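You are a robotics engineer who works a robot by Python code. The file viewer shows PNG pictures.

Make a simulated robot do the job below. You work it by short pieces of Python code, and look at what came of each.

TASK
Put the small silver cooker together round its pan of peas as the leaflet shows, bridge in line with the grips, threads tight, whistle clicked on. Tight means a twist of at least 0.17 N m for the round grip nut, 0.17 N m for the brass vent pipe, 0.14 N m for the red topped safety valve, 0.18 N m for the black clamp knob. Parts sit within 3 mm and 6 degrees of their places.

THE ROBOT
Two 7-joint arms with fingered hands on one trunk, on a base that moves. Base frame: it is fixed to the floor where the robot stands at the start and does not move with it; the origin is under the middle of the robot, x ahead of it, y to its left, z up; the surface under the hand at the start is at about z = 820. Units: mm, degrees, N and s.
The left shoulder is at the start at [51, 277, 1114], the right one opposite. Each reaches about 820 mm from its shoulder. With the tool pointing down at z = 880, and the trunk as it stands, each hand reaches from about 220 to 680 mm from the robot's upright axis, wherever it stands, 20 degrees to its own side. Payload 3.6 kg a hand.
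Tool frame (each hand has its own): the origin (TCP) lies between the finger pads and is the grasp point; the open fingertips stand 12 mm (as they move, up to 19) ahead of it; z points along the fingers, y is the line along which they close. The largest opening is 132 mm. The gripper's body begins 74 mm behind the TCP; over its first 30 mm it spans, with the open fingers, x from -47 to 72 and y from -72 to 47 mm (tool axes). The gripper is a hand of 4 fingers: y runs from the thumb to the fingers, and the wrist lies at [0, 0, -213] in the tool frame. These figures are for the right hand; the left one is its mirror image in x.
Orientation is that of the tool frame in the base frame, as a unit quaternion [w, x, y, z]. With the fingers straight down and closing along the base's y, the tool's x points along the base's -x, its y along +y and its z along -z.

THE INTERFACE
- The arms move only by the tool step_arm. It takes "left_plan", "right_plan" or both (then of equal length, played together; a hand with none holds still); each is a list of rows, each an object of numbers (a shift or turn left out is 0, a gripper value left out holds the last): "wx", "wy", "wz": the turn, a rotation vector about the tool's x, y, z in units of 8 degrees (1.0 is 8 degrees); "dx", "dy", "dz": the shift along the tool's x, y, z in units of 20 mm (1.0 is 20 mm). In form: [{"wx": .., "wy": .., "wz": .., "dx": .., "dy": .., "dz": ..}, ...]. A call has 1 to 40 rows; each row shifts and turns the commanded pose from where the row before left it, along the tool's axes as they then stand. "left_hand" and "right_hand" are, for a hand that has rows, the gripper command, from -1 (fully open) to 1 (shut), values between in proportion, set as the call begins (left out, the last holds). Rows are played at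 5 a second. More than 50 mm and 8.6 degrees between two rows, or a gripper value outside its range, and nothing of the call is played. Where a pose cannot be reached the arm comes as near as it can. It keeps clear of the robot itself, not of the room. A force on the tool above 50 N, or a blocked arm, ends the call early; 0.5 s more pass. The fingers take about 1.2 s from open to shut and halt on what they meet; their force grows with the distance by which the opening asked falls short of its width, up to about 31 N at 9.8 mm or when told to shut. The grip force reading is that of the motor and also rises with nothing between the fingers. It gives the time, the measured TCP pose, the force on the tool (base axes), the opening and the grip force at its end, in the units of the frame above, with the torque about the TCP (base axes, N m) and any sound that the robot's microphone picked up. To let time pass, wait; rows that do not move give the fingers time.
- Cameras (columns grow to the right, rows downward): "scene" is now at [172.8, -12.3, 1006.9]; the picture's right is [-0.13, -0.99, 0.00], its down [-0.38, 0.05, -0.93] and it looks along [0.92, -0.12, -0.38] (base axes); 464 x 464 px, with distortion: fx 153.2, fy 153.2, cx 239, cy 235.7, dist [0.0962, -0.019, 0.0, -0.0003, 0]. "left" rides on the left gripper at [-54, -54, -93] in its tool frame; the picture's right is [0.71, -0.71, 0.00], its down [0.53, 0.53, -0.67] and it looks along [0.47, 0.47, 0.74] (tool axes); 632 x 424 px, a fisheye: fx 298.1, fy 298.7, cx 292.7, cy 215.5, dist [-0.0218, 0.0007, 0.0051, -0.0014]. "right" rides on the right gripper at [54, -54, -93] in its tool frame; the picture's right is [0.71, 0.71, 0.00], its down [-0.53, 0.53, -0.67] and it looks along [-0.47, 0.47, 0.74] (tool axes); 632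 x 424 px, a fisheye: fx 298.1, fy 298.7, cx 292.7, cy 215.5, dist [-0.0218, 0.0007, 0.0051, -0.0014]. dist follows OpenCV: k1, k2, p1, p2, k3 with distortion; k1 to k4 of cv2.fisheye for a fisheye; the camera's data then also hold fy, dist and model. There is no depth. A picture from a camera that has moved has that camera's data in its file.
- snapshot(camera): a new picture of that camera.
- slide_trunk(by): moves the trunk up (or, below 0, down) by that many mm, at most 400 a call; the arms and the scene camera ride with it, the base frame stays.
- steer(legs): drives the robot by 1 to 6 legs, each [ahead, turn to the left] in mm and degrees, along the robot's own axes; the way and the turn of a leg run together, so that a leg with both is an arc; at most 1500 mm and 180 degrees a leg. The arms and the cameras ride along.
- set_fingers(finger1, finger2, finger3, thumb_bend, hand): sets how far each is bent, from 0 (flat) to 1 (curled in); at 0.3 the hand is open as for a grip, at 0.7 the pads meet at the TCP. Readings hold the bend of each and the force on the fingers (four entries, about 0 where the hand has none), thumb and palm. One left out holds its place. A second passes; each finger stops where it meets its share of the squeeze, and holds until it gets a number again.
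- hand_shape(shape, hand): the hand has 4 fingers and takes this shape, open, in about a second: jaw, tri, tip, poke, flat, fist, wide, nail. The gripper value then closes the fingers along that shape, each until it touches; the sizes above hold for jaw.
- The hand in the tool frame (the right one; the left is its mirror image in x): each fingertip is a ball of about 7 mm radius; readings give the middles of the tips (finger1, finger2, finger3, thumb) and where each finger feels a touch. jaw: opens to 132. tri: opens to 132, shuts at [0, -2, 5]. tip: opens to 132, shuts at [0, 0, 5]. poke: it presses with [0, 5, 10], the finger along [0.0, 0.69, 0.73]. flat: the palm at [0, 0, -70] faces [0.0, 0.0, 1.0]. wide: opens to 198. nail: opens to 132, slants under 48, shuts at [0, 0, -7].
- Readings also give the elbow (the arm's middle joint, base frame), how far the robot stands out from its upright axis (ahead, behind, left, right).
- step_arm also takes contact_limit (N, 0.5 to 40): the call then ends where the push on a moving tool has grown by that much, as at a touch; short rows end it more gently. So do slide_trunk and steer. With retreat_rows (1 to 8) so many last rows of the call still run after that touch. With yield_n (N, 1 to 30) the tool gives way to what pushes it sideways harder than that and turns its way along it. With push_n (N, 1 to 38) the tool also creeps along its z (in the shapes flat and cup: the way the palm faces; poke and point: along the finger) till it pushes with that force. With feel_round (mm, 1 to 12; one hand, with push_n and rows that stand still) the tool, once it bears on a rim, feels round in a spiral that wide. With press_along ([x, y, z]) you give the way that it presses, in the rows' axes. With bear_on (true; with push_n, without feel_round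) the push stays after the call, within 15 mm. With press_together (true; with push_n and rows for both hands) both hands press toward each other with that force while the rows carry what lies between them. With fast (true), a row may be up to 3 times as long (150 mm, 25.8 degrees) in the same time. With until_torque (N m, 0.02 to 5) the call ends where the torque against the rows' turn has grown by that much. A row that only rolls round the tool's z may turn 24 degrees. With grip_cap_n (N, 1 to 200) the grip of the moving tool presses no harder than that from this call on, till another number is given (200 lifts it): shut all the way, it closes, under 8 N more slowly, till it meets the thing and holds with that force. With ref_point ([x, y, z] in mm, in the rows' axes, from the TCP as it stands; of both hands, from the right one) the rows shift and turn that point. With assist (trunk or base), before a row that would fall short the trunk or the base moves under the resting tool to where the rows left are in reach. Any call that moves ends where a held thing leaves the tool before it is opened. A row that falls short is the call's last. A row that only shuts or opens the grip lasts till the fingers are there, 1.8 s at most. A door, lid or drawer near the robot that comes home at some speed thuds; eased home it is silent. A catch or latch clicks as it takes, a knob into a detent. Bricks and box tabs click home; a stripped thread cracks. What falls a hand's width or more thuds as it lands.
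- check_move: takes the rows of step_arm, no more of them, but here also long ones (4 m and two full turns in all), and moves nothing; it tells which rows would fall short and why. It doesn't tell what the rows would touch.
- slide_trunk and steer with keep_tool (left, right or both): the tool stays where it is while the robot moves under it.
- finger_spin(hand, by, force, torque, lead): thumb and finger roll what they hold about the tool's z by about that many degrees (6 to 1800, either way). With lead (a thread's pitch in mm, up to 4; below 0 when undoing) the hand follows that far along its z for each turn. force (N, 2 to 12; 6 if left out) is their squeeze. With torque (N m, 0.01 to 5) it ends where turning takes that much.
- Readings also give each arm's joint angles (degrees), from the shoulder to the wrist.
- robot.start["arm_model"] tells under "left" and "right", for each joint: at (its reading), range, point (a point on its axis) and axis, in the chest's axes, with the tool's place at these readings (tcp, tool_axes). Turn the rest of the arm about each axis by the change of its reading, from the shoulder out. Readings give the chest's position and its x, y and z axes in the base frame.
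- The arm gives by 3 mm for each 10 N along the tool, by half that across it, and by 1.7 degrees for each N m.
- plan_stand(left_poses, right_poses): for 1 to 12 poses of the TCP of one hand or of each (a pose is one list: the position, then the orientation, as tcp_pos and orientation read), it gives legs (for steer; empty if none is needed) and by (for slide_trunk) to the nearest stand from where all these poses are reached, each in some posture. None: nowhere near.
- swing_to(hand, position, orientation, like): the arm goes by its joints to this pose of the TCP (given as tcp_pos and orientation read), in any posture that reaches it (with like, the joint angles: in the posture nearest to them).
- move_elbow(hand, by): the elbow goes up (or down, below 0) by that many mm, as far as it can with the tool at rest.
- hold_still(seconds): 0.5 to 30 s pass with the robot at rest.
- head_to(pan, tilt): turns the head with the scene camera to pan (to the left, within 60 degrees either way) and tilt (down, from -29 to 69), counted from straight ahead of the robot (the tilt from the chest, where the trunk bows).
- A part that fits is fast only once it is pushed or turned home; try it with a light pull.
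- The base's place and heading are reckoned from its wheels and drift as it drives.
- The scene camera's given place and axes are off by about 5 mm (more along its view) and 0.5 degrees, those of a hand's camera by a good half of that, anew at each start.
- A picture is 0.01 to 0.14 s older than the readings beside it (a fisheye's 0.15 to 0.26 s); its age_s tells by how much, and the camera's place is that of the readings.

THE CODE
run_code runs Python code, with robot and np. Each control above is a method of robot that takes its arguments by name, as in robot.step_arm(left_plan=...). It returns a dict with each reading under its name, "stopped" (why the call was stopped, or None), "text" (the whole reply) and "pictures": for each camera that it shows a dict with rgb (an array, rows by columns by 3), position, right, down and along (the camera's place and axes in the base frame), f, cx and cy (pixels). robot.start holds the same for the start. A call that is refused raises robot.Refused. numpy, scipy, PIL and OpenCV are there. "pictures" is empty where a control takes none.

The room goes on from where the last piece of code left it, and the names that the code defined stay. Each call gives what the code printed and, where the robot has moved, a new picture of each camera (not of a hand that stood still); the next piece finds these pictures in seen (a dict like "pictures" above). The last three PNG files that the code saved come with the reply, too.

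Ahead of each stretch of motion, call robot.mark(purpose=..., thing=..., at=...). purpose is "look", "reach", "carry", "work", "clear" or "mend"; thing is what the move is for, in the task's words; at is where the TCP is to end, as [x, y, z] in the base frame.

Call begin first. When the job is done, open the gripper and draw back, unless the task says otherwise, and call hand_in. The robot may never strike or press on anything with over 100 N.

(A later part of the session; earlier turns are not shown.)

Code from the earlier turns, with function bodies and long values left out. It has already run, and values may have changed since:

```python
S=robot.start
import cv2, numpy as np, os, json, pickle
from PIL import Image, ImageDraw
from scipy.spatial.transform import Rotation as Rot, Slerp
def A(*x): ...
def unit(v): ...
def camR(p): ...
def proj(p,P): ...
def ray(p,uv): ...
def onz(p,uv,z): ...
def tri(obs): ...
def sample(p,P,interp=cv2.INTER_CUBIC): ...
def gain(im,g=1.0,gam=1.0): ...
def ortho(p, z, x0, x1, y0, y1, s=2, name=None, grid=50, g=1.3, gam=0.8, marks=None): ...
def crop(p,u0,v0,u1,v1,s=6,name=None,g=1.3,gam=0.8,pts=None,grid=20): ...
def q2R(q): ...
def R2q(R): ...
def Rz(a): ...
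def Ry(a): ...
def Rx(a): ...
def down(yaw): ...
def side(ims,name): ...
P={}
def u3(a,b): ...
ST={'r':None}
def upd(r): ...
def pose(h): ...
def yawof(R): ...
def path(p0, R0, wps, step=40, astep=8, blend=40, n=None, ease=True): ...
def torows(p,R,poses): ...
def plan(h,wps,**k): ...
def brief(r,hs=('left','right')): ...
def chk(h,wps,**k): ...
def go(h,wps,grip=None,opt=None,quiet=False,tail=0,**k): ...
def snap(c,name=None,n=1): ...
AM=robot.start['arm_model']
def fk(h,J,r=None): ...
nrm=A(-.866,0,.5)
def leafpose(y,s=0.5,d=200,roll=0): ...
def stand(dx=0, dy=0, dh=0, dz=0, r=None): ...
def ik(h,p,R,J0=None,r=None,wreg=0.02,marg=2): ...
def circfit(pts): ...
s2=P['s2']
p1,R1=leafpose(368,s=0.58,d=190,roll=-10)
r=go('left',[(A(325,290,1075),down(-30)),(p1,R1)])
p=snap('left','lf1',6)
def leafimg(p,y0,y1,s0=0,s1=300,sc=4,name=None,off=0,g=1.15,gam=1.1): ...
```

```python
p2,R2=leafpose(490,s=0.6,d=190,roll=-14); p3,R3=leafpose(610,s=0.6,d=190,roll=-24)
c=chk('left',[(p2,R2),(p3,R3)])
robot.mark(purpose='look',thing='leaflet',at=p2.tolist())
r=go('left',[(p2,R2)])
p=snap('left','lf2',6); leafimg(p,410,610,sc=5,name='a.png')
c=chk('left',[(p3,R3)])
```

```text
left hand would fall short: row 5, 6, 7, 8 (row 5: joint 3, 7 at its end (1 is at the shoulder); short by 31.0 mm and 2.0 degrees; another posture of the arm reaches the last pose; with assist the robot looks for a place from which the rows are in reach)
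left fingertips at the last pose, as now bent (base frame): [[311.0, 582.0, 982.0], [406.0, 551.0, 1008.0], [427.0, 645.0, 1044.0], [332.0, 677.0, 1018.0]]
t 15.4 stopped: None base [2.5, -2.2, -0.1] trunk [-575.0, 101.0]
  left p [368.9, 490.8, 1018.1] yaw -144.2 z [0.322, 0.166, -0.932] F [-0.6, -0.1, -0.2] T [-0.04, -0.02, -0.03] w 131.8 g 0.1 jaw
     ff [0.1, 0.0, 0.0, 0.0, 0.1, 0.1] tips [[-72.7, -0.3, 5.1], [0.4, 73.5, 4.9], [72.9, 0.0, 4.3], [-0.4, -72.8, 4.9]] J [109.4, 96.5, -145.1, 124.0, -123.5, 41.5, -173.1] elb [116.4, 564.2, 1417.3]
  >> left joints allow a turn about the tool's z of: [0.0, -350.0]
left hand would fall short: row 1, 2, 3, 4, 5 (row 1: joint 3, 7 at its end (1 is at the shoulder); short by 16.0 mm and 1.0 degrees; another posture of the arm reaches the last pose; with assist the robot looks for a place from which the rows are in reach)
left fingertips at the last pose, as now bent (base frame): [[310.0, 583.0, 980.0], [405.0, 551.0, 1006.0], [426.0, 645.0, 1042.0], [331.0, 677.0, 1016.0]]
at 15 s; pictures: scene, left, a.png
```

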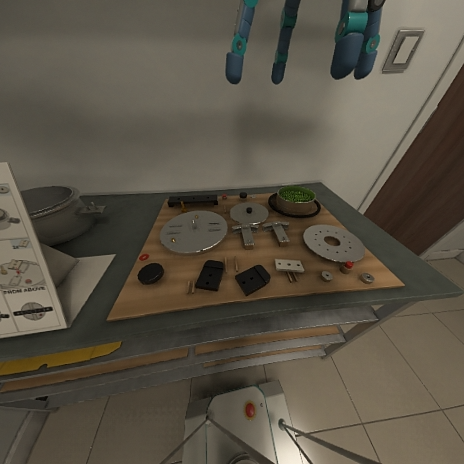

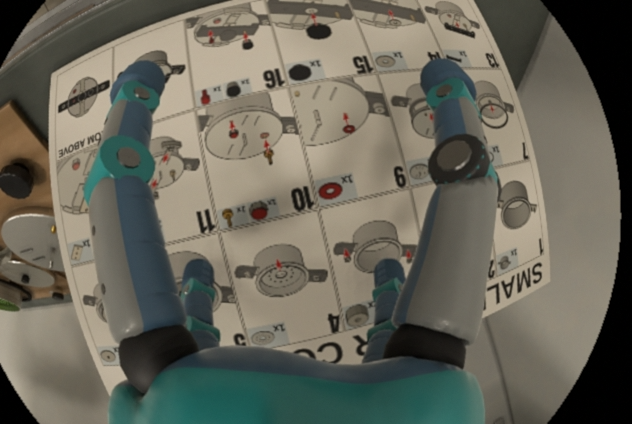

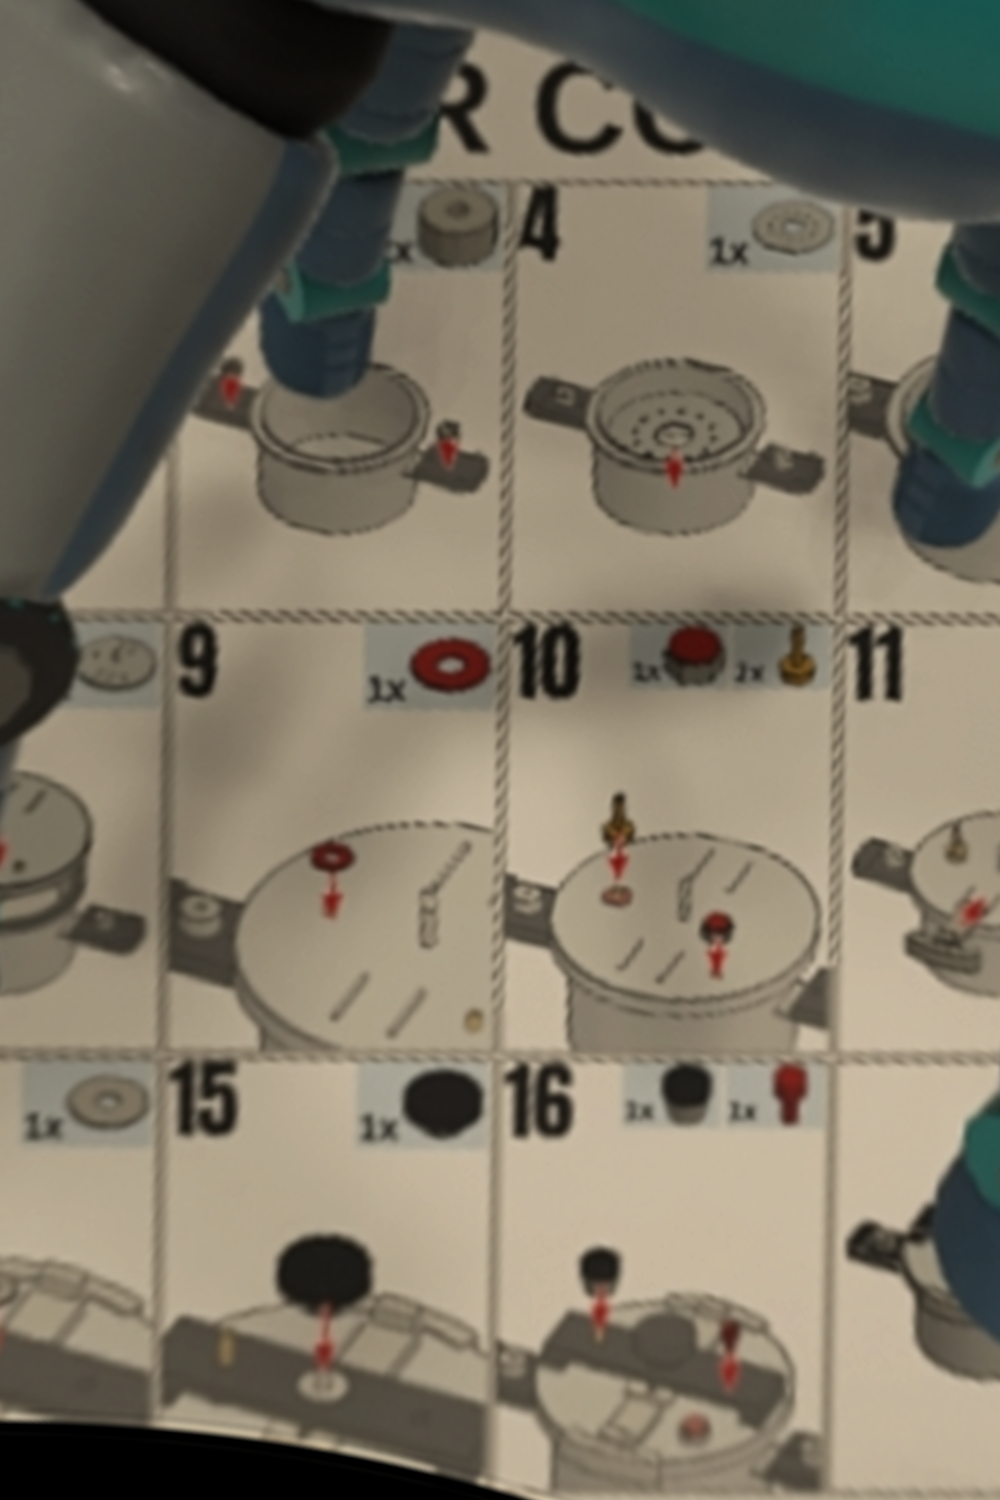

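```python
def tipclear(p,R): return min((p+R@A(t)-A(340,0,830))@nrm for t in S['left_fingertips'])-7
for yc,yw in [(560,20),(570,25),(580,30),(550,25)]:
    R=Rz(yw)@Ry(-18)@down(-135); cam=A(340,yc,830)+0.58*A(150,0,260)+190*nrm; p=cam-R@A(-54,-54,-93)
    print(yc,yw,p,tipclear(p,R)); chk('left',[(p,R)])
    fake=dict(P['lf2']); fake['position']=cam; Rc=R@pose('left')[1].T@camR(P['lf2']); fake['right'],fake['down'],fake['along']=Rc.T
    print(proj(fake,[A(340,y,830)+s*A(150,0,260) for y in (570,700) for s in (0.05,0.5,0.85)]).round().tolist())
```

```text
560 20 [ 357.72  594.67 1010.95] 16.89303560026093
left hand would fall short: row 1, 3, 4 (row 1: joint 3, 7 at its end (1 is at the shoulder); short by 14.0 mm and 4.0 degrees; another posture of the arm reaches the last pose; with assist the robot looks for a place from which the rows are in reach)
left fingertips at the last pose, as now bent (base frame): [[329.0, 531.0, 989.0], [422.0, 564.0, 1021.0], [387.0, 661.0, 1021.0], [295.0, 628.0, 989.0]]
[[267.0, 8.0], [226.0, 173.0], [202.0, 330.0], [407.0, 62.0], [394.0, 209.0], [369.0, 338.0]]
570 25 [ 354.33  612.84 1010.95] 17.69650100147112
left hand would fall short: row 1, 3, 5 (row 1: joint 3, 7 at its end (1 is at the shoulder); short by 14.0 mm and 3.0 degrees; another posture of the arm reaches the last pose; with assist the robot looks for a place from which the rows are in reach)
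left fingertips at the last pose, as now bent (base frame): [[332.0, 547.0, 989.0], [421.0, 588.0, 1021.0], [378.0, 682.0, 1021.0], [289.0, 641.0, 989.0]]
[[246.0, 2.0], [190.0, 166.0], [162.0, 324.0], [385.0, 63.0], [362.0, 211.0], [332.0, 340.0]]
580 30 [ 350.25  630.68 1010.95] 19.55534577692964
left hand would fall short: row 1, 4 (row 1: joint 3, 7 at its end (1 is at the shoulder); short by 15.0 mm and 4.0 degrees; another posture of the arm reaches the last pose; with assist the robot looks for a place from which the rows are in reach)
left fingertips at the last pose, as now bent (base frame): [[334.0, 563.0, 989.0], [419.0, 612.0, 1021.0], [368.0, 701.0, 1021.0], [283.0, 653.0, 989.0]]
[[225.0, -5.0], [156.0, 156.0], [122.0, 316.0], [362.0, 62.0], [329.0, 210.0], [295.0, 340.0]]
550 25 [ 354.33  592.84 1010.95] 17.69650100147112
left hand would fall short: row 3 (row 3: joint 3, 7 at its end (1 is at the shoulder); short by 23.0 mm and 7.0 degrees; another posture of the arm reaches the last pose; with assist the robot looks for a place from which the rows are in reach)
left fingertips at the last pose, as now bent (base frame): [[332.0, 527.0, 989.0], [421.0, 568.0, 1021.0], [378.0, 662.0, 1021.0], [289.0, 621.0, 989.0]]
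[[270.0, 10.0], [220.0, 173.0], [191.0, 329.0], [401.0, 72.0], [382.0, 216.0], [352.0, 340.0]]
at 15 s; pictures: scene
```

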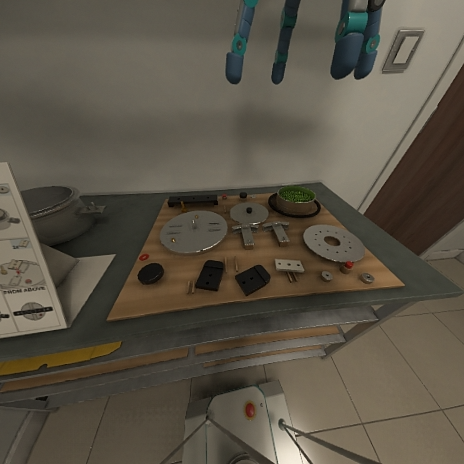

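```python
done=False
for yc,yw in [(570,25),(565,28),(560,30),(550,30)]:
    R=Rz(yw)@Ry(-18)@down(-135); cam=A(340,yc,830)+0.57*A(150,0,260)+200*nrm; p=cam-R@A(-54,-54,-93)
    wp=[(A(352,510,1014),Rz(yw-3)@Ry(-18)@down(-135)),(p,R)]
    c=chk('left',wp,blend=15)
    if 'fall short' not in c['text']:
        robot.mark(purpose='look',thing='leaflet',at=p.tolist())
        r=go('left',wp,blend=15); done=True; break
if done:
    p=snap('left','lf3',6); leafimg(p,540,740,sc=5,name='a.png')
```

```text
left hand would fall short: row 7, 8 (row 7: joint 7 at its end (1 is at the shoulder); short by 23.0 mm and 1.0 degrees; another posture of the arm reaches the last pose; with assist the robot looks for a place from which the rows are in reach)
left fingertips at the last pose, as now bent (base frame): [[322.0, 547.0, 992.0], [411.0, 588.0, 1023.0], [368.0, 682.0, 1023.0], [279.0, 641.0, 992.0]]
left hand would fall short: row 8 (row 8: joint 3, 7 at its end (1 is at the shoulder); short by 21.0 mm and 0.0 degrees; another posture of the arm reaches the last pose; with assist the robot looks for a place from which the rows are in reach)
left fingertips at the last pose, as now bent (base frame): [[323.0, 545.0, 992.0], [410.0, 591.0, 1023.0], [362.0, 682.0, 1023.0], [275.0, 637.0, 992.0]]
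left hand would fall short: row 8 (row 8: joint 7 at its end (1 is at the shoulder); short by 11.0 mm and 0.0 degrees; another posture of the arm reaches the last pose; with assist the robot looks for a place from which the rows are in reach)
left fingertips at the last pose, as now bent (base frame): [[324.0, 543.0, 992.0], [409.0, 592.0, 1023.0], [358.0, 681.0, 1023.0], [272.0, 633.0, 992.0]]
every row is in reach
left fingertips at the last pose, as now bent (base frame): [[324.0, 533.0, 992.0], [409.0, 582.0, 1023.0], [358.0, 672.0, 1023.0], [272.0, 623.0, 992.0]]
t 17.3 stopped: None base [2.5, -2.2, -0.1] trunk [-575.0, 101.0]
  left p [338.3, 603.7, 1008.4] yaw -106.6 z [0.261, 0.147, -0.954] F [-0.5, -1.3, 0.1] T [0.03, 0.01, -0.03] w 131.8 g 0.2 jaw
     ff [0.1, 0.0, 0.0, 0.0, 0.0, 0.1] tips [[-72.7, -0.3, 5.1], [0.4, 73.5, 4.9], [72.9, 0.0, 4.3], [-0.4, -72.8, 4.9]] J [93.9, 109.3, -130.4, 109.4, -100.9, 38.6, -173.5] elb [51.6, 581.5, 1394.4]
  >> left joints allow a turn about the tool's z of: [0.0, -340.0]
at 17 s; pictures: scene, left, a.png
```

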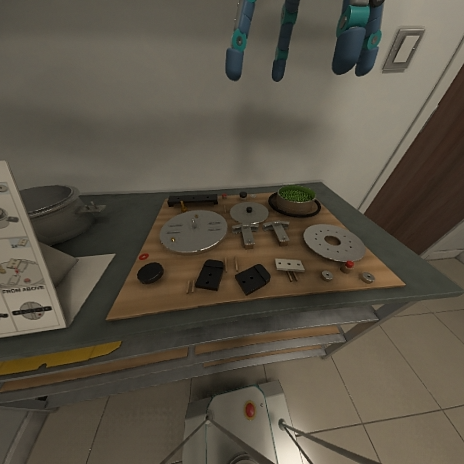

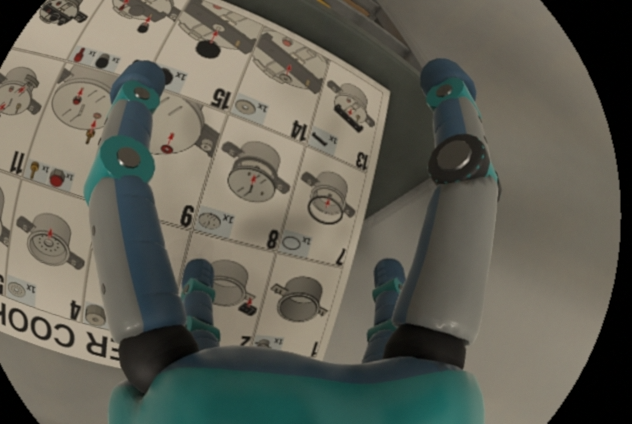

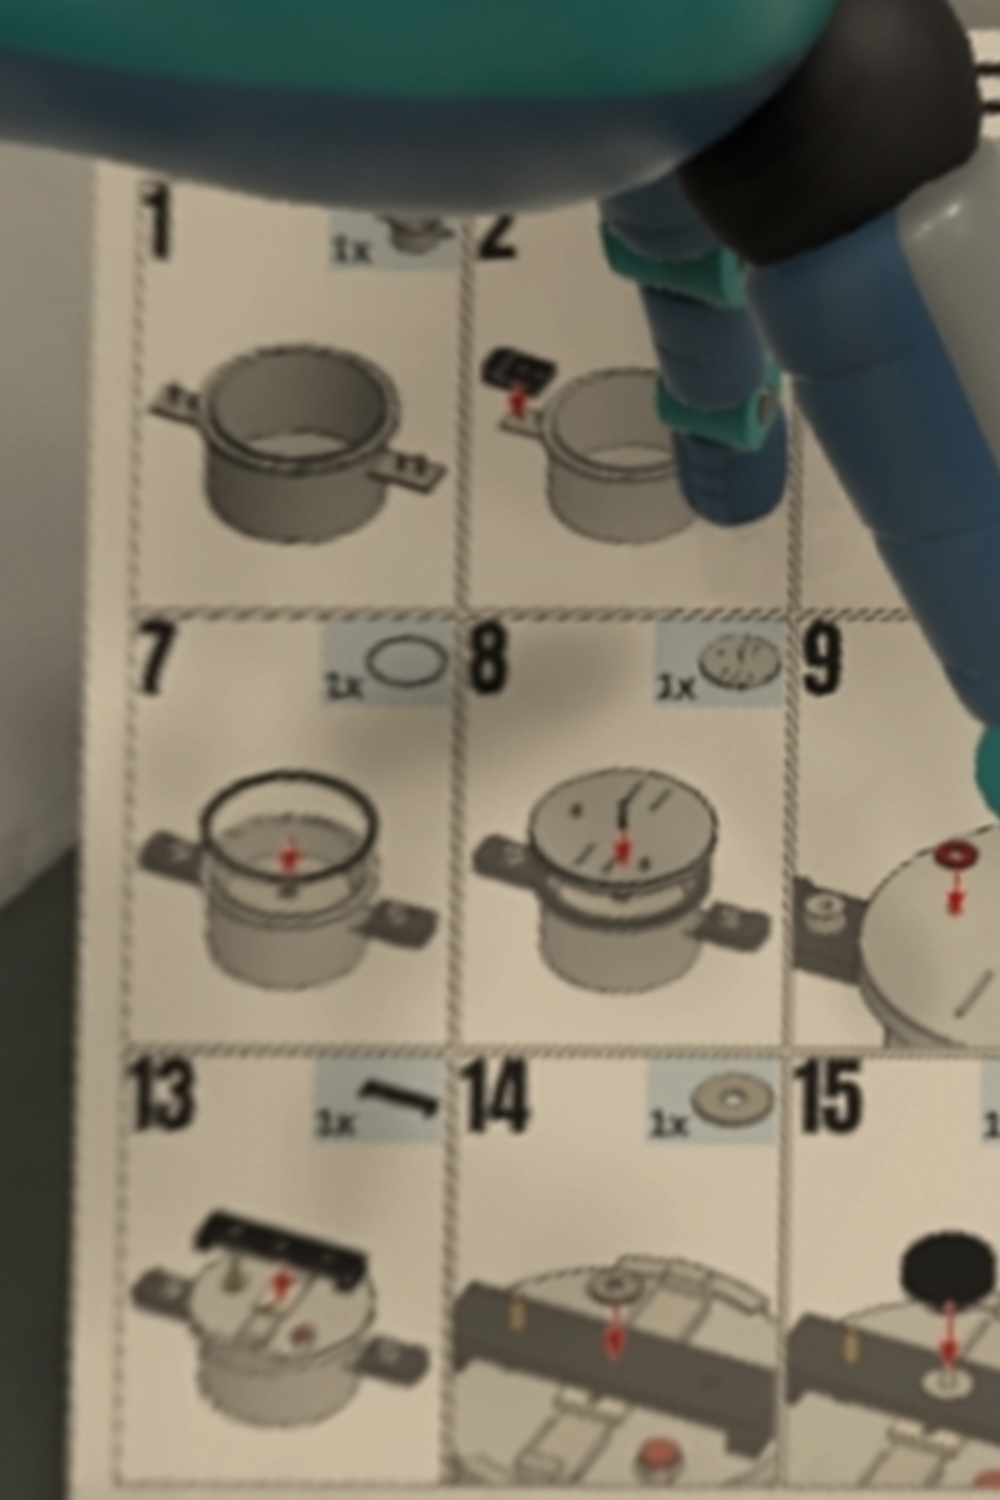

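```python
st=stand(50,0,90,0)
print(fk('right',ST['r']['right_joint angles'],st)[2][1])
import itertools
J0=A(ST['r']['right_joint angles'])
seeds=[J0,A(20,70,-60,80,100,-70,0),A(-30,70,-30,60,90,-60,0)]
for z in (850,1000):
  print('z',z,'  y rel base:',list(range(-600,601,100)))
  for x in (330,400,500,600,700,800):
    row=[]
    for y in range(-600,601,100):
        best=99
        az=np.degrees(np.arctan2(y-40,x-327))
        for sd in seeds:
            J,e,a=ik('right',A(x,y,z),down(az+20),sd,st,wreg=0.005); best=min(best,e+a)
            if best<2: break
        row.append('ok' if best<2 else '%2d'%min(best,99))
    print(x,' '.join(row))
ortho(P['s3'],250,-150,450,-350,350,1.6,'a.png')
```

```text
[ 323.38   39.33 1315.79]
z 850   y rel base: [-600, -500, -400, -300, -200, -100, 0, 100, 200, 300, 400, 500, 600]
330 32 ok ok ok ok ok  7 ok ok ok ok ok  7
400 36 ok ok ok ok ok ok ok ok ok ok ok 10
500 49 ok ok ok ok ok ok ok ok ok ok ok 24
600 74 12 ok ok ok ok ok ok ok ok ok ok 49
700 99 49 ok ok ok ok ok ok ok ok ok 28 84
800 99 94 45  5 ok ok ok ok ok ok 29 74 99
z 1000   y rel base: [-600, -500, -400, -300, -200, -100, 0, 100, 200, 300, 400, 500, 600]
330 19 ok ok ok 16 76 99 97 39 ok ok ok ok
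400 17 ok ok ok  7 62 94 68 26 ok ok ok ok
500 25 ok ok ok ok 14 37 21 ok ok ok ok ok
600 45 ok ok ok ok ok ok ok ok ok ok ok 20
700 76 19 ok ok ok ok ok ok ok ok ok ok 53
800 99 63 16 ok ok ok ok ok ok ok ok 44 96
at 17 s; pictures: a.png
```

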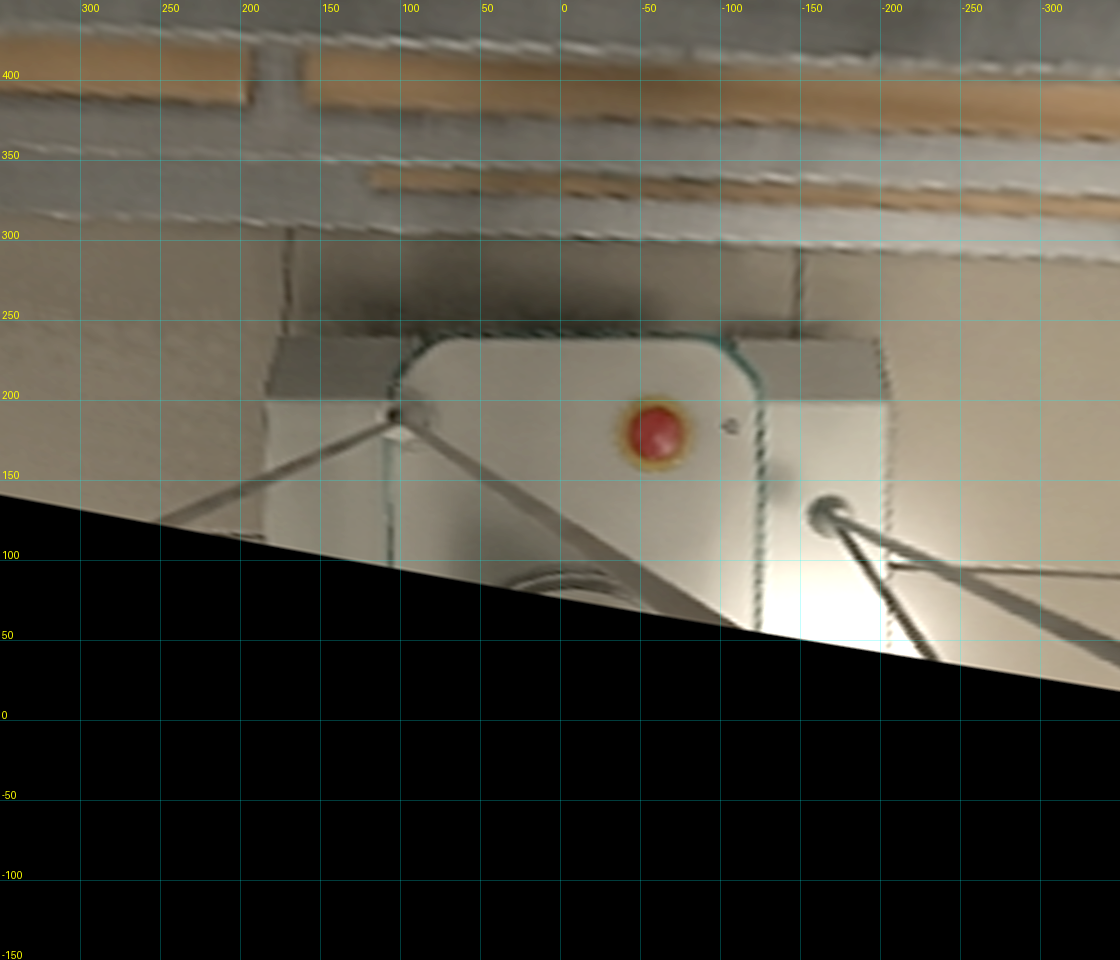

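```python
wp=[(A(300,520,1025),down(-80)),(A(300,300,1060),down(-30))]
c=chk('left',wp,blend=80)
def simdrive(b,legs):
    x,y,h=b; worst=1e9
    for L,T in legs:
        for i in range(100):
            h+=T/200; x+=L/100*np.cos(np.radians(h)); y+=L/100*np.sin(np.radians(h)); h+=T/200
            for cx,cy in [(253,-205),(253,205),(-253,-205),(-253,205)]:
                X=x+cx*np.cos(np.radians(h))-cy*np.sin(np.radians(h)); Y=y+cx*np.sin(np.radians(h))+cy*np.cos(np.radians(h))
                worst=min(worst,283+0.044*Y-X)
        print('  ',round(x),round(y),round(h,1),'margin',round(worst))
simdrive((2.5,-2.2,-0.1),[[-60,0],[-60,62],[130,0],[260,25.5]])
simdrive((2.5,-2.2,-0.1),[[-70,0],[0,64],[90,0],[260,23.5]])
if 'fall short' not in c['text']:
    robot.mark(purpose='clear',thing='leaflet',at=[300,300,1060])
    r=go('left',wp,blend=80)
s3=P['s3']
print('counter edge',onz(s3,A([(20,368),(120,338),(250,321),(400,301),(455,295)]),831))
crop(s3,0,260,464,464,3,'a.png')
```

```text
every row is in reach
left fingertips at the last pose, as now bent (base frame): [[364.0, 261.0, 1058.0], [337.0, 361.0, 1058.0], [238.0, 334.0, 1057.0], [264.0, 234.0, 1057.0]]
   -57 -2 -0.1 margin 19
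   -107 -31 61.9 margin 19
   -45 83 61.9 margin 19
   23 332 87.4 margin 19
   -67 -2 -0.1 margin 19
   -67 -2 63.9 margin 19
   -28 79 63.9 margin 19
   36 329 87.4 margin 19
t 20.1 stopped: None base [2.5, -2.2, -0.1] trunk [-573.0, 103.0]
  left p [299.5, 295.6, 1064.0] yaw -30.0 z [0.001, 0.002, -1.0] F [-0.2, 0.7, -0.4] T [0.01, 0.0, -0.03] w 131.8 g 0.0 jaw
     ff [0.0, 0.0, 0.0, 0.0, 0.0, 0.0] tips [[-72.7, -0.3, 5.1], [0.4, 73.5, 4.9], [72.9, 0.0, 4.3], [-0.4, -72.8, 4.9]] J [100.8, 82.0, -112.9, 139.9, -92.4, 61.6, -46.6] elb [195.3, 526.9, 1414.5]
  >> left joints allow a turn about the tool's z of: [120.0, -210.0]
counter edge [[ 283.82  323.42  831.  ]
 [ 296.58  185.57  831.  ]
 [ 277.26  -58.06  831.  ]
 [ 270.   -387.75  831.  ]
 [ 265.7  -513.02  831.  ]]
at 20 s; pictures: scene, left, a.png
```

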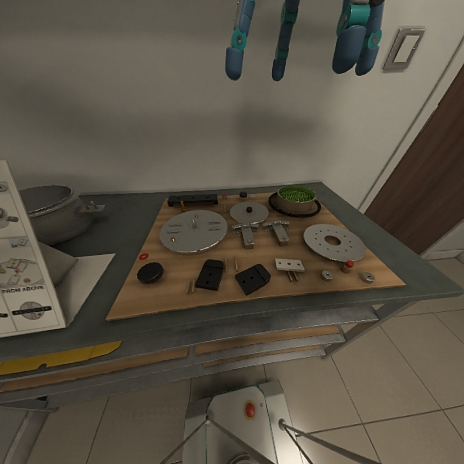

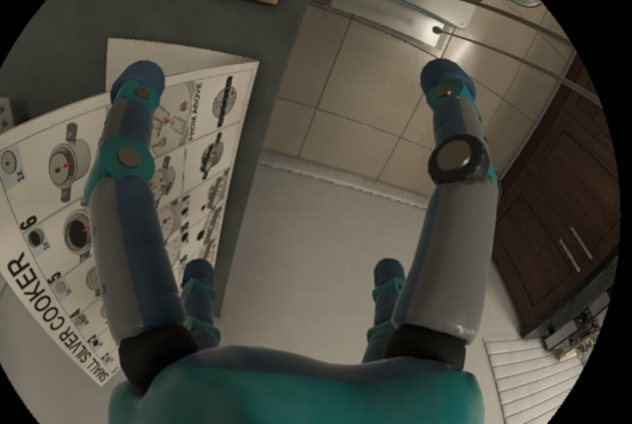

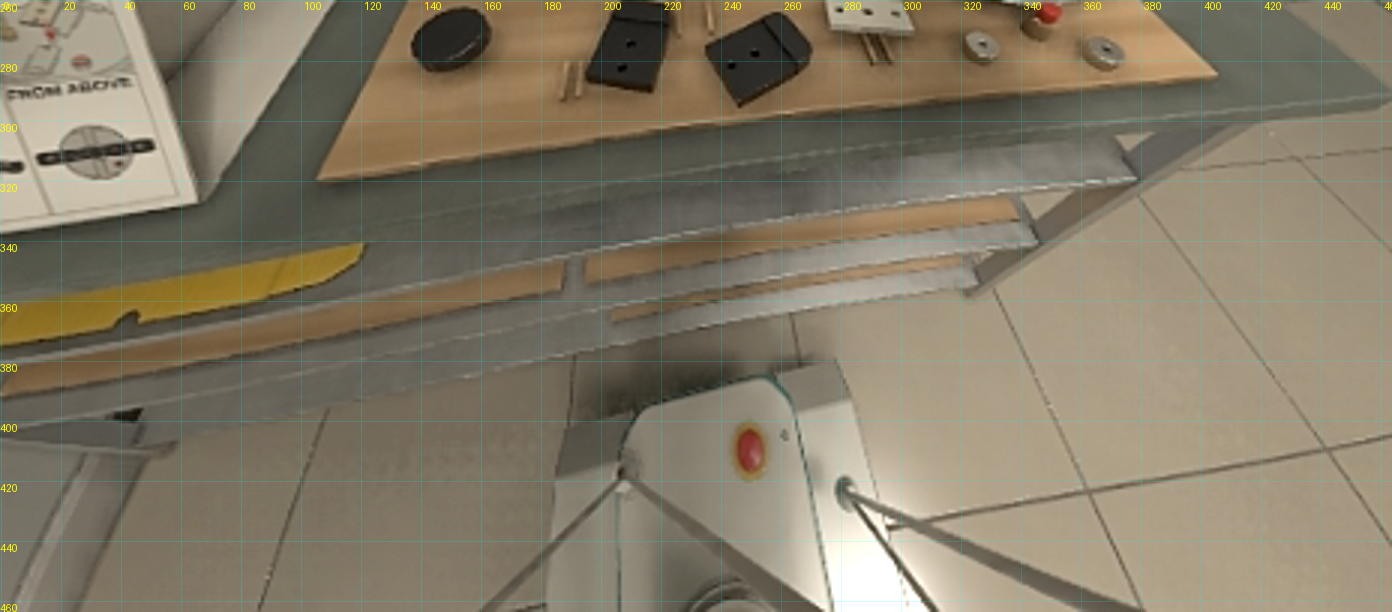

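```python
pl=seen['left']
print(onz(pl,A([(495,215),(520,170),(560,90),(430,205),(262,160)]),0))
print('leg foot',onz(s3,A([(322,358)]),0))
simdrive((2.5,-2.2,-0.1),[[-55,0],[0,58],[70,0],[240,29.5]])
crop(pl,400,0,632,424,3,'a.png')
```

```text
[[-1177.1    894.46     0.  ]
 [-1117.     552.72     0.  ]
 [-1065.64    20.78     0.  ]
 [ -657.74   959.41     0.  ]
 [  269.14   939.78     0.  ]]
leg foot [[ 303.96 -535.34    0.  ]]
   -52 -2 -0.1 margin 19
   -52 -2 57.9 margin 9
   -15 57 57.9 margin -3
   55 284 87.4 margin -11
at 20 s; pictures: a.png
```

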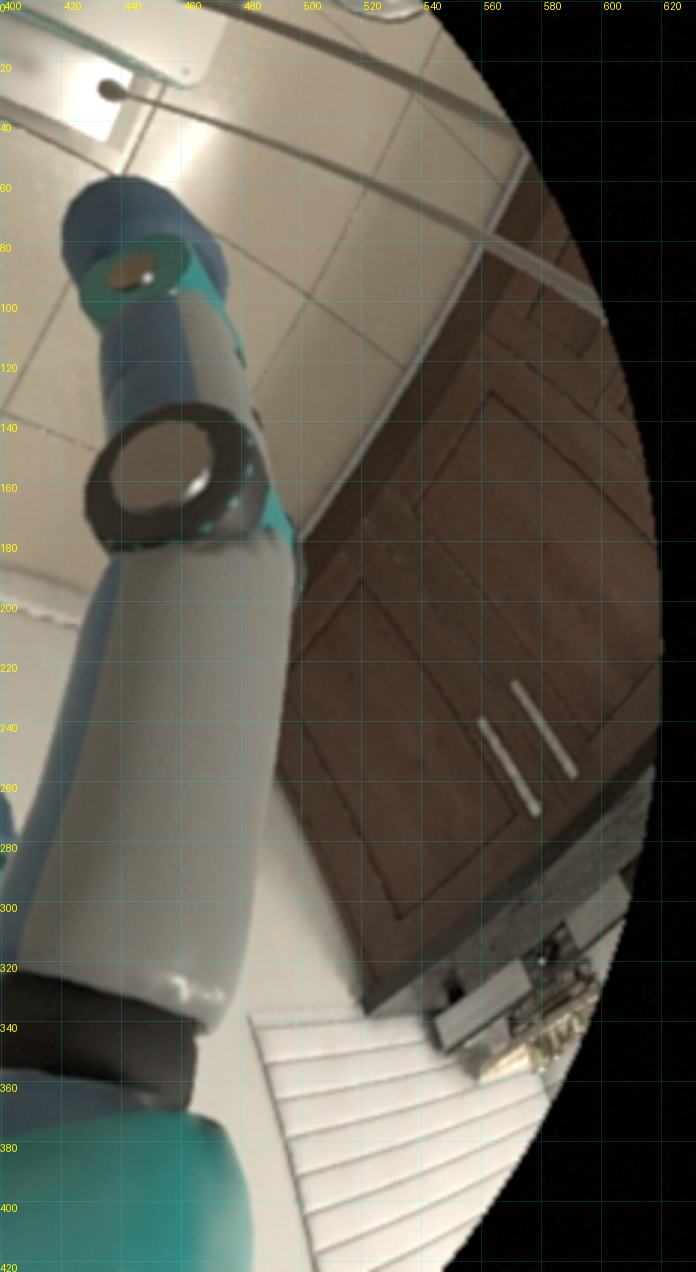

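```python
legs=[[-60,0],[0,60],[70,0],[235,27.5]]
simdrive((2.5,-2.2,-0.1),legs)
robot.mark(purpose='reach',thing='black grip')
r=upd(robot.steer(legs=legs)); brief(r); print(r['chest position'],r['stands out'])
r=upd(robot.head_to(pan=-60,tilt=38))
p=snap('scene','s4',4); crop(p,0,0,464,464,3,'a.png',grid=0)
```

```text
-57 -2 -0.1 margin 19
   -57 -2 59.9 margin 14
   -22 58 59.9 margin 9
   43 282 87.4 margin 2
t 26.4 stopped: None base [63.9, 281.0, 88.9] trunk [-572.0, 103.0]
  left p [-231.2, 591.7, 1062.8] yaw 58.8 z [-0.003, -0.002, -1.0] F [-0.2, -0.1, 0.6] T [-0.01, -0.02, 0.01] w 131.8 g 0.1 jaw
     ff [0.1, 0.0, 0.1, 0.0, 0.0, 0.0] tips [[-72.7, -0.3, 5.1], [0.4, 73.5, 4.9], [72.9, 0.0, 4.3], [-0.4, -72.8, 4.9]] J [100.6, 82.4, -112.8, 139.9, -92.3, 61.8, -47.1] elb [-462.6, 490.7, 1414.1]
  right p [189.5, 686.3, 1189.7] yaw 88.9 z [-0.0, -0.003, -1.0] F [0.1, -0.5, -0.1] T [-0.02, -0.01, -0.01] w 132.0 g 0.0 jaw
     ff [0.0, 0.1, 0.0, 0.0, 0.0, 0.0] tips [[71.6, -0.7, 4.9], [0.0, 71.8, 4.5], [-72.0, -0.5, 5.2], [-0.3, -73.3, 5.0]] J [90.9, 46.9, -66.1, 107.6, 101.5, -95.9, -9.4] elb [464.9, 601.7, 1370.8]
[61.1, 288.2, 1295.2] [484.0, 257.0, 604.0, 456.0]
at 28 s; pictures: scene, right, left, a.png
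```

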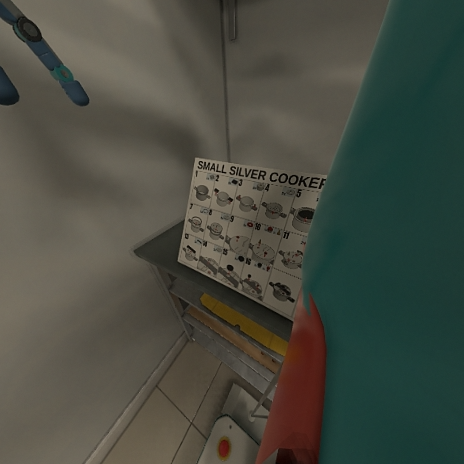

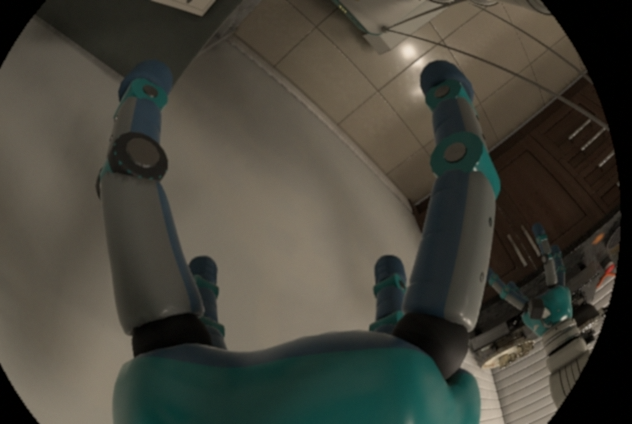

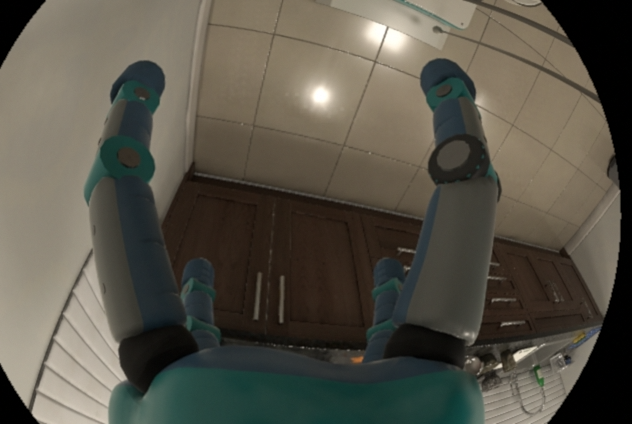

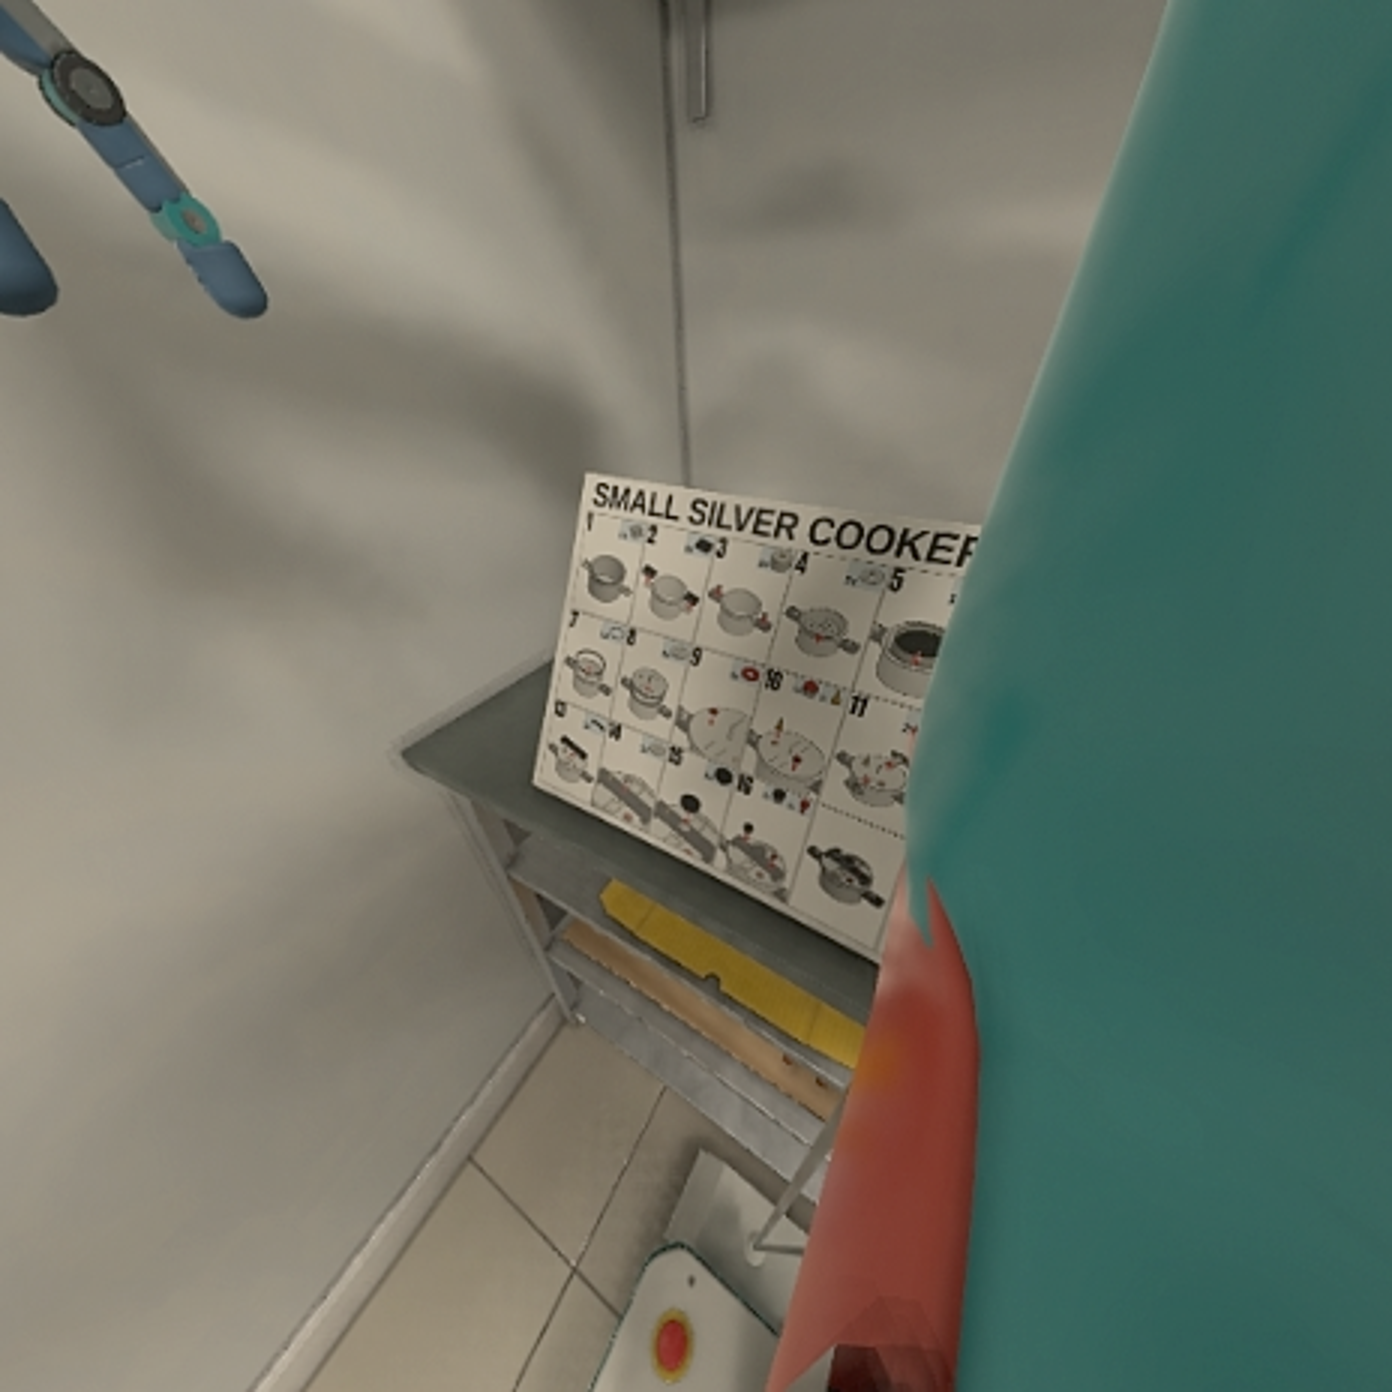

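```python
wp=[(A(450,620,1185),down(65)),(A(670,450,1140),down(45))]
c=chk('right',wp,blend=120)
robot.mark(purpose='reach',thing='black grip',at=[670,450,1140])
if 'fall short' not in c['text']:
    r=go('right',wp,blend=120)
    p=snap('right','p1',6); ortho(p,905,520,860,300,760,2.6,'a.png',g=1.6)
```

```text
every row is in reach
right fingertips at the last pose, as now bent (base frame): [[620.0, 398.0, 1138.0], [620.0, 500.0, 1138.0], [722.0, 500.0, 1138.0], [722.0, 398.0, 1138.0]]
t 31.8 stopped: stopped in row 14 (right hand): the arm was blocked (forearm on something outside); the commanded pose is now the measured one base [63.9, 281.0, 88.9] trunk [-570.0, 106.0]
  right p [582.5, 515.2, 1156.6] yaw 53.0 z [-0.005, -0.007, -1.0] F [-0.2, 0.5, 0.0] T [0.01, -0.01, 0.01] w 132.0 g 0.0 jaw
     ff [0.0, 0.1, 0.0, 0.0, 0.1, 0.0] tips [[71.6, -0.7, 4.9], [0.0, 71.8, 4.5], [-72.0, -0.5, 5.2], [-0.3, -73.3, 5.0]] J [69.4, 128.2, -76.8, 127.3, 109.3, -76.4, -40.7] elb [615.9, 233.2, 1430.0]
  >> right joints allow a turn about the tool's z of: [210.0, -130.0]
  >> the right forearm leant on something, up to 45 N
  >> hardest press of base, trunk or arm so far: 45 N
  >> stops so far: 1
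  >> stopped in row 14 (right hand): the arm was blocked (forearm on something outside); the commanded pose is now the measured one
at 32 s; hardest press of base, trunk or arm so far: 45 N; pictures: scene, right, a.png
```

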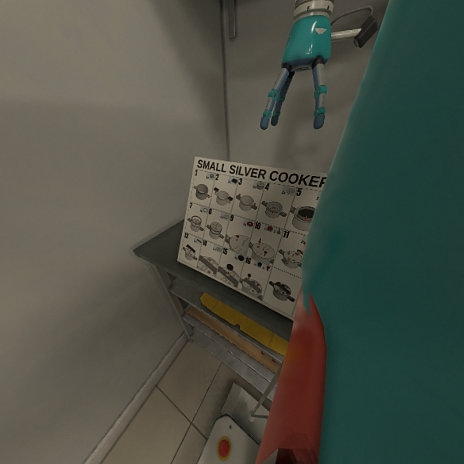

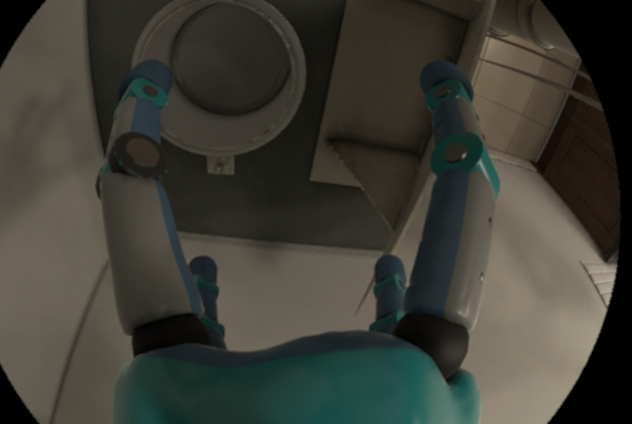

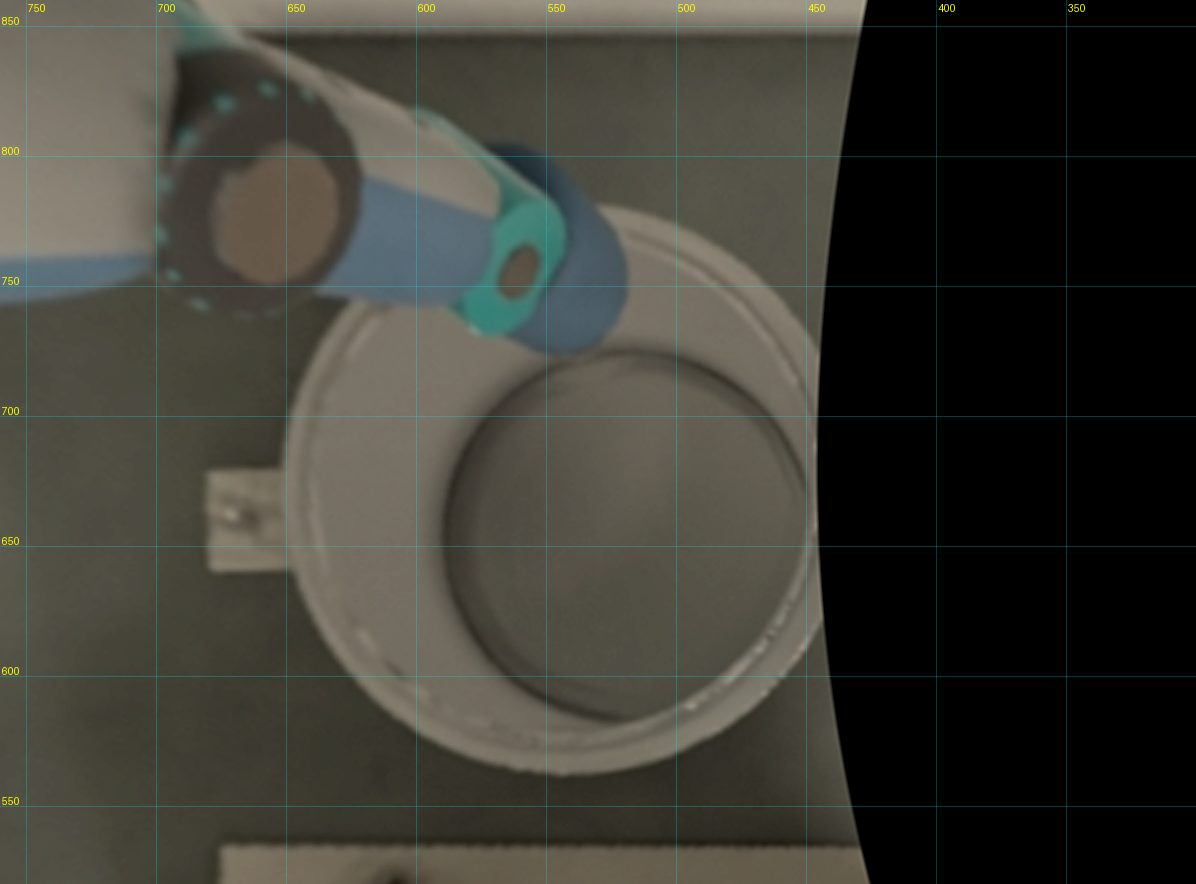

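```python
Jprev=A(90.9,46.9,-66.1,107.6,101.5,-95.9,-9.4)
def jac(h,J,r=None):
    p,R,_=fk(h,J,r); M=np.zeros((6,7))
    for i in range(7):
        K=J.copy(); K[i]+=.01; q,Q,_=fk(h,K,r); M[:3,i]=(q-p)/.01; M[3:,i]=np.degrees(Rot.from_matrix(Q@R.T).as_rotvec())/.01
    return p,R,M
def simarm(h,J,poses,r=None,W=None):
    J=A(J); out=[]; rg=A(AM[h]['range']); W=np.ones(7) if W is None else A(W)
    for q,Q in poses:
        for it in range(6):
            p,R,M=jac(h,J,r); e=np.concatenate([q-p,np.degrees(Rot.from_matrix(Q@R.T).as_rotvec())])
            w=W.copy()
            for k in range(3):
                d=w*(np.linalg.pinv(M*w,rcond=1e-4)@e); d*=min(1,10/max(abs(d).max(),1e-9))
                bad=((J+d>rg[:,1])|(J+d<rg[:,0]))&(w>1e-3)
                if not bad.any(): break
                w[bad]=1e-4
            J=np.clip(J+d,rg[:,0],rg[:,1])
            if np.abs(e).max()<.3: break
        p,R,pts=fk(h,J,r); out.append((J.copy(),pts,np.linalg.norm(p-q)))
    return out
p0,R0_,_=fk('right',Jprev)
o=simarm('right',Jprev,path(p0,R0_,[(A(450,620,1185),down(65)),pose('right')],blend=100))
print(o[-1][0],o[-1][1][3])
robot.mark(purpose='mend',thing='elbow clear of the wall shelf',at=pose('right')[0].tolist())
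r=upd(robot.move_elbow(hand='right',by=-70)); brief(r,'right')
r=upd(robot.slide_trunk(by=-70,keep_tool='right')); brief(r); print(fk('right',r['right_joint angles'])[2])
```

```text
[ 62.46 128.63 -71.68 127.05 110.82 -73.95 -41.53] [ 612.75  237.76 1441.02]
t 33.4 stopped: None base [63.9, 281.0, 88.9] trunk [-570.0, 106.0]
  right p [584.2, 516.1, 1154.7] yaw 53.0 z [-0.004, -0.006, -1.0] F [0.3, 0.0, 0.3] T [-0.01, 0.03, -0.02] w 132.0 g 0.0 jaw
     ff [0.1, 0.1, 0.0, 0.0, 0.0, 0.0] tips [[71.6, -0.7, 4.9], [0.0, 71.8, 4.5], [-72.0, -0.5, 5.2], [-0.3, -73.3, 5.0]] J [115.0, 129.6, -113.1, 127.0, 99.5, -90.9, -37.1] elb [633.3, 230.9, 1361.8]
  >> hardest press of base, trunk or arm so far: 45 N
  >> stops so far: 1
t 35.2 stopped: None base [63.9, 281.0, 88.9] trunk [-500.0, 176.0]
  left p [-229.4, 588.6, 992.4] yaw 59.1 z [-0.004, -0.0, -1.0] F [0.0, -0.6, 0.0] T [0.0, 0.01, -0.03] w 131.8 g 0.0 jaw
     ff [0.1, 0.0, 0.1, 0.1, 0.1, 0.0] tips [[-72.7, -0.3, 5.1], [0.4, 73.5, 4.9], [72.9, 0.0, 4.3], [-0.4, -72.8, 4.9]] J [63.9, 82.9, -68.3, 140.2, -93.8, 80.1, -48.0] elb [-491.8, 476.5, 1260.4]
  right p [583.6, 516.4, 1155.7] yaw 53.0 z [-0.004, -0.006, -1.0] F [-1.4, -0.6, 0.1] T [0.01, 0.04, -0.05] w 132.0 g 0.0 jaw
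     ff [0.0, 0.0, 0.0, 0.1, 0.0, 0.0] tips [[71.6, -0.7, 4.9], [0.0, 71.8, 4.5], [-72.0, -0.5, 5.2], [-0.3, -73.3, 5.0]] J [121.2, 128.5, -103.9, 123.1, 106.6, -104.0, -36.1] elb [636.4, 241.3, 1294.4]
  >> hardest press of base, trunk or arm so far: 45 N
  >> stops so far: 1
[[ 276.93  301.36 1223.18]
 [ 336.32  317.71 1252.1 ]
 [ 424.22  286.94 1261.29]
 [ 637.44  241.35 1292.92]
 [ 638.92  333.34 1322.62]
 [ 583.95  515.45 1369.  ]
 [ 583.74  515.1  1314.03]]
at 35 s; hardest press of base, trunk or arm so far: 45 N; pictures: scene, left
```

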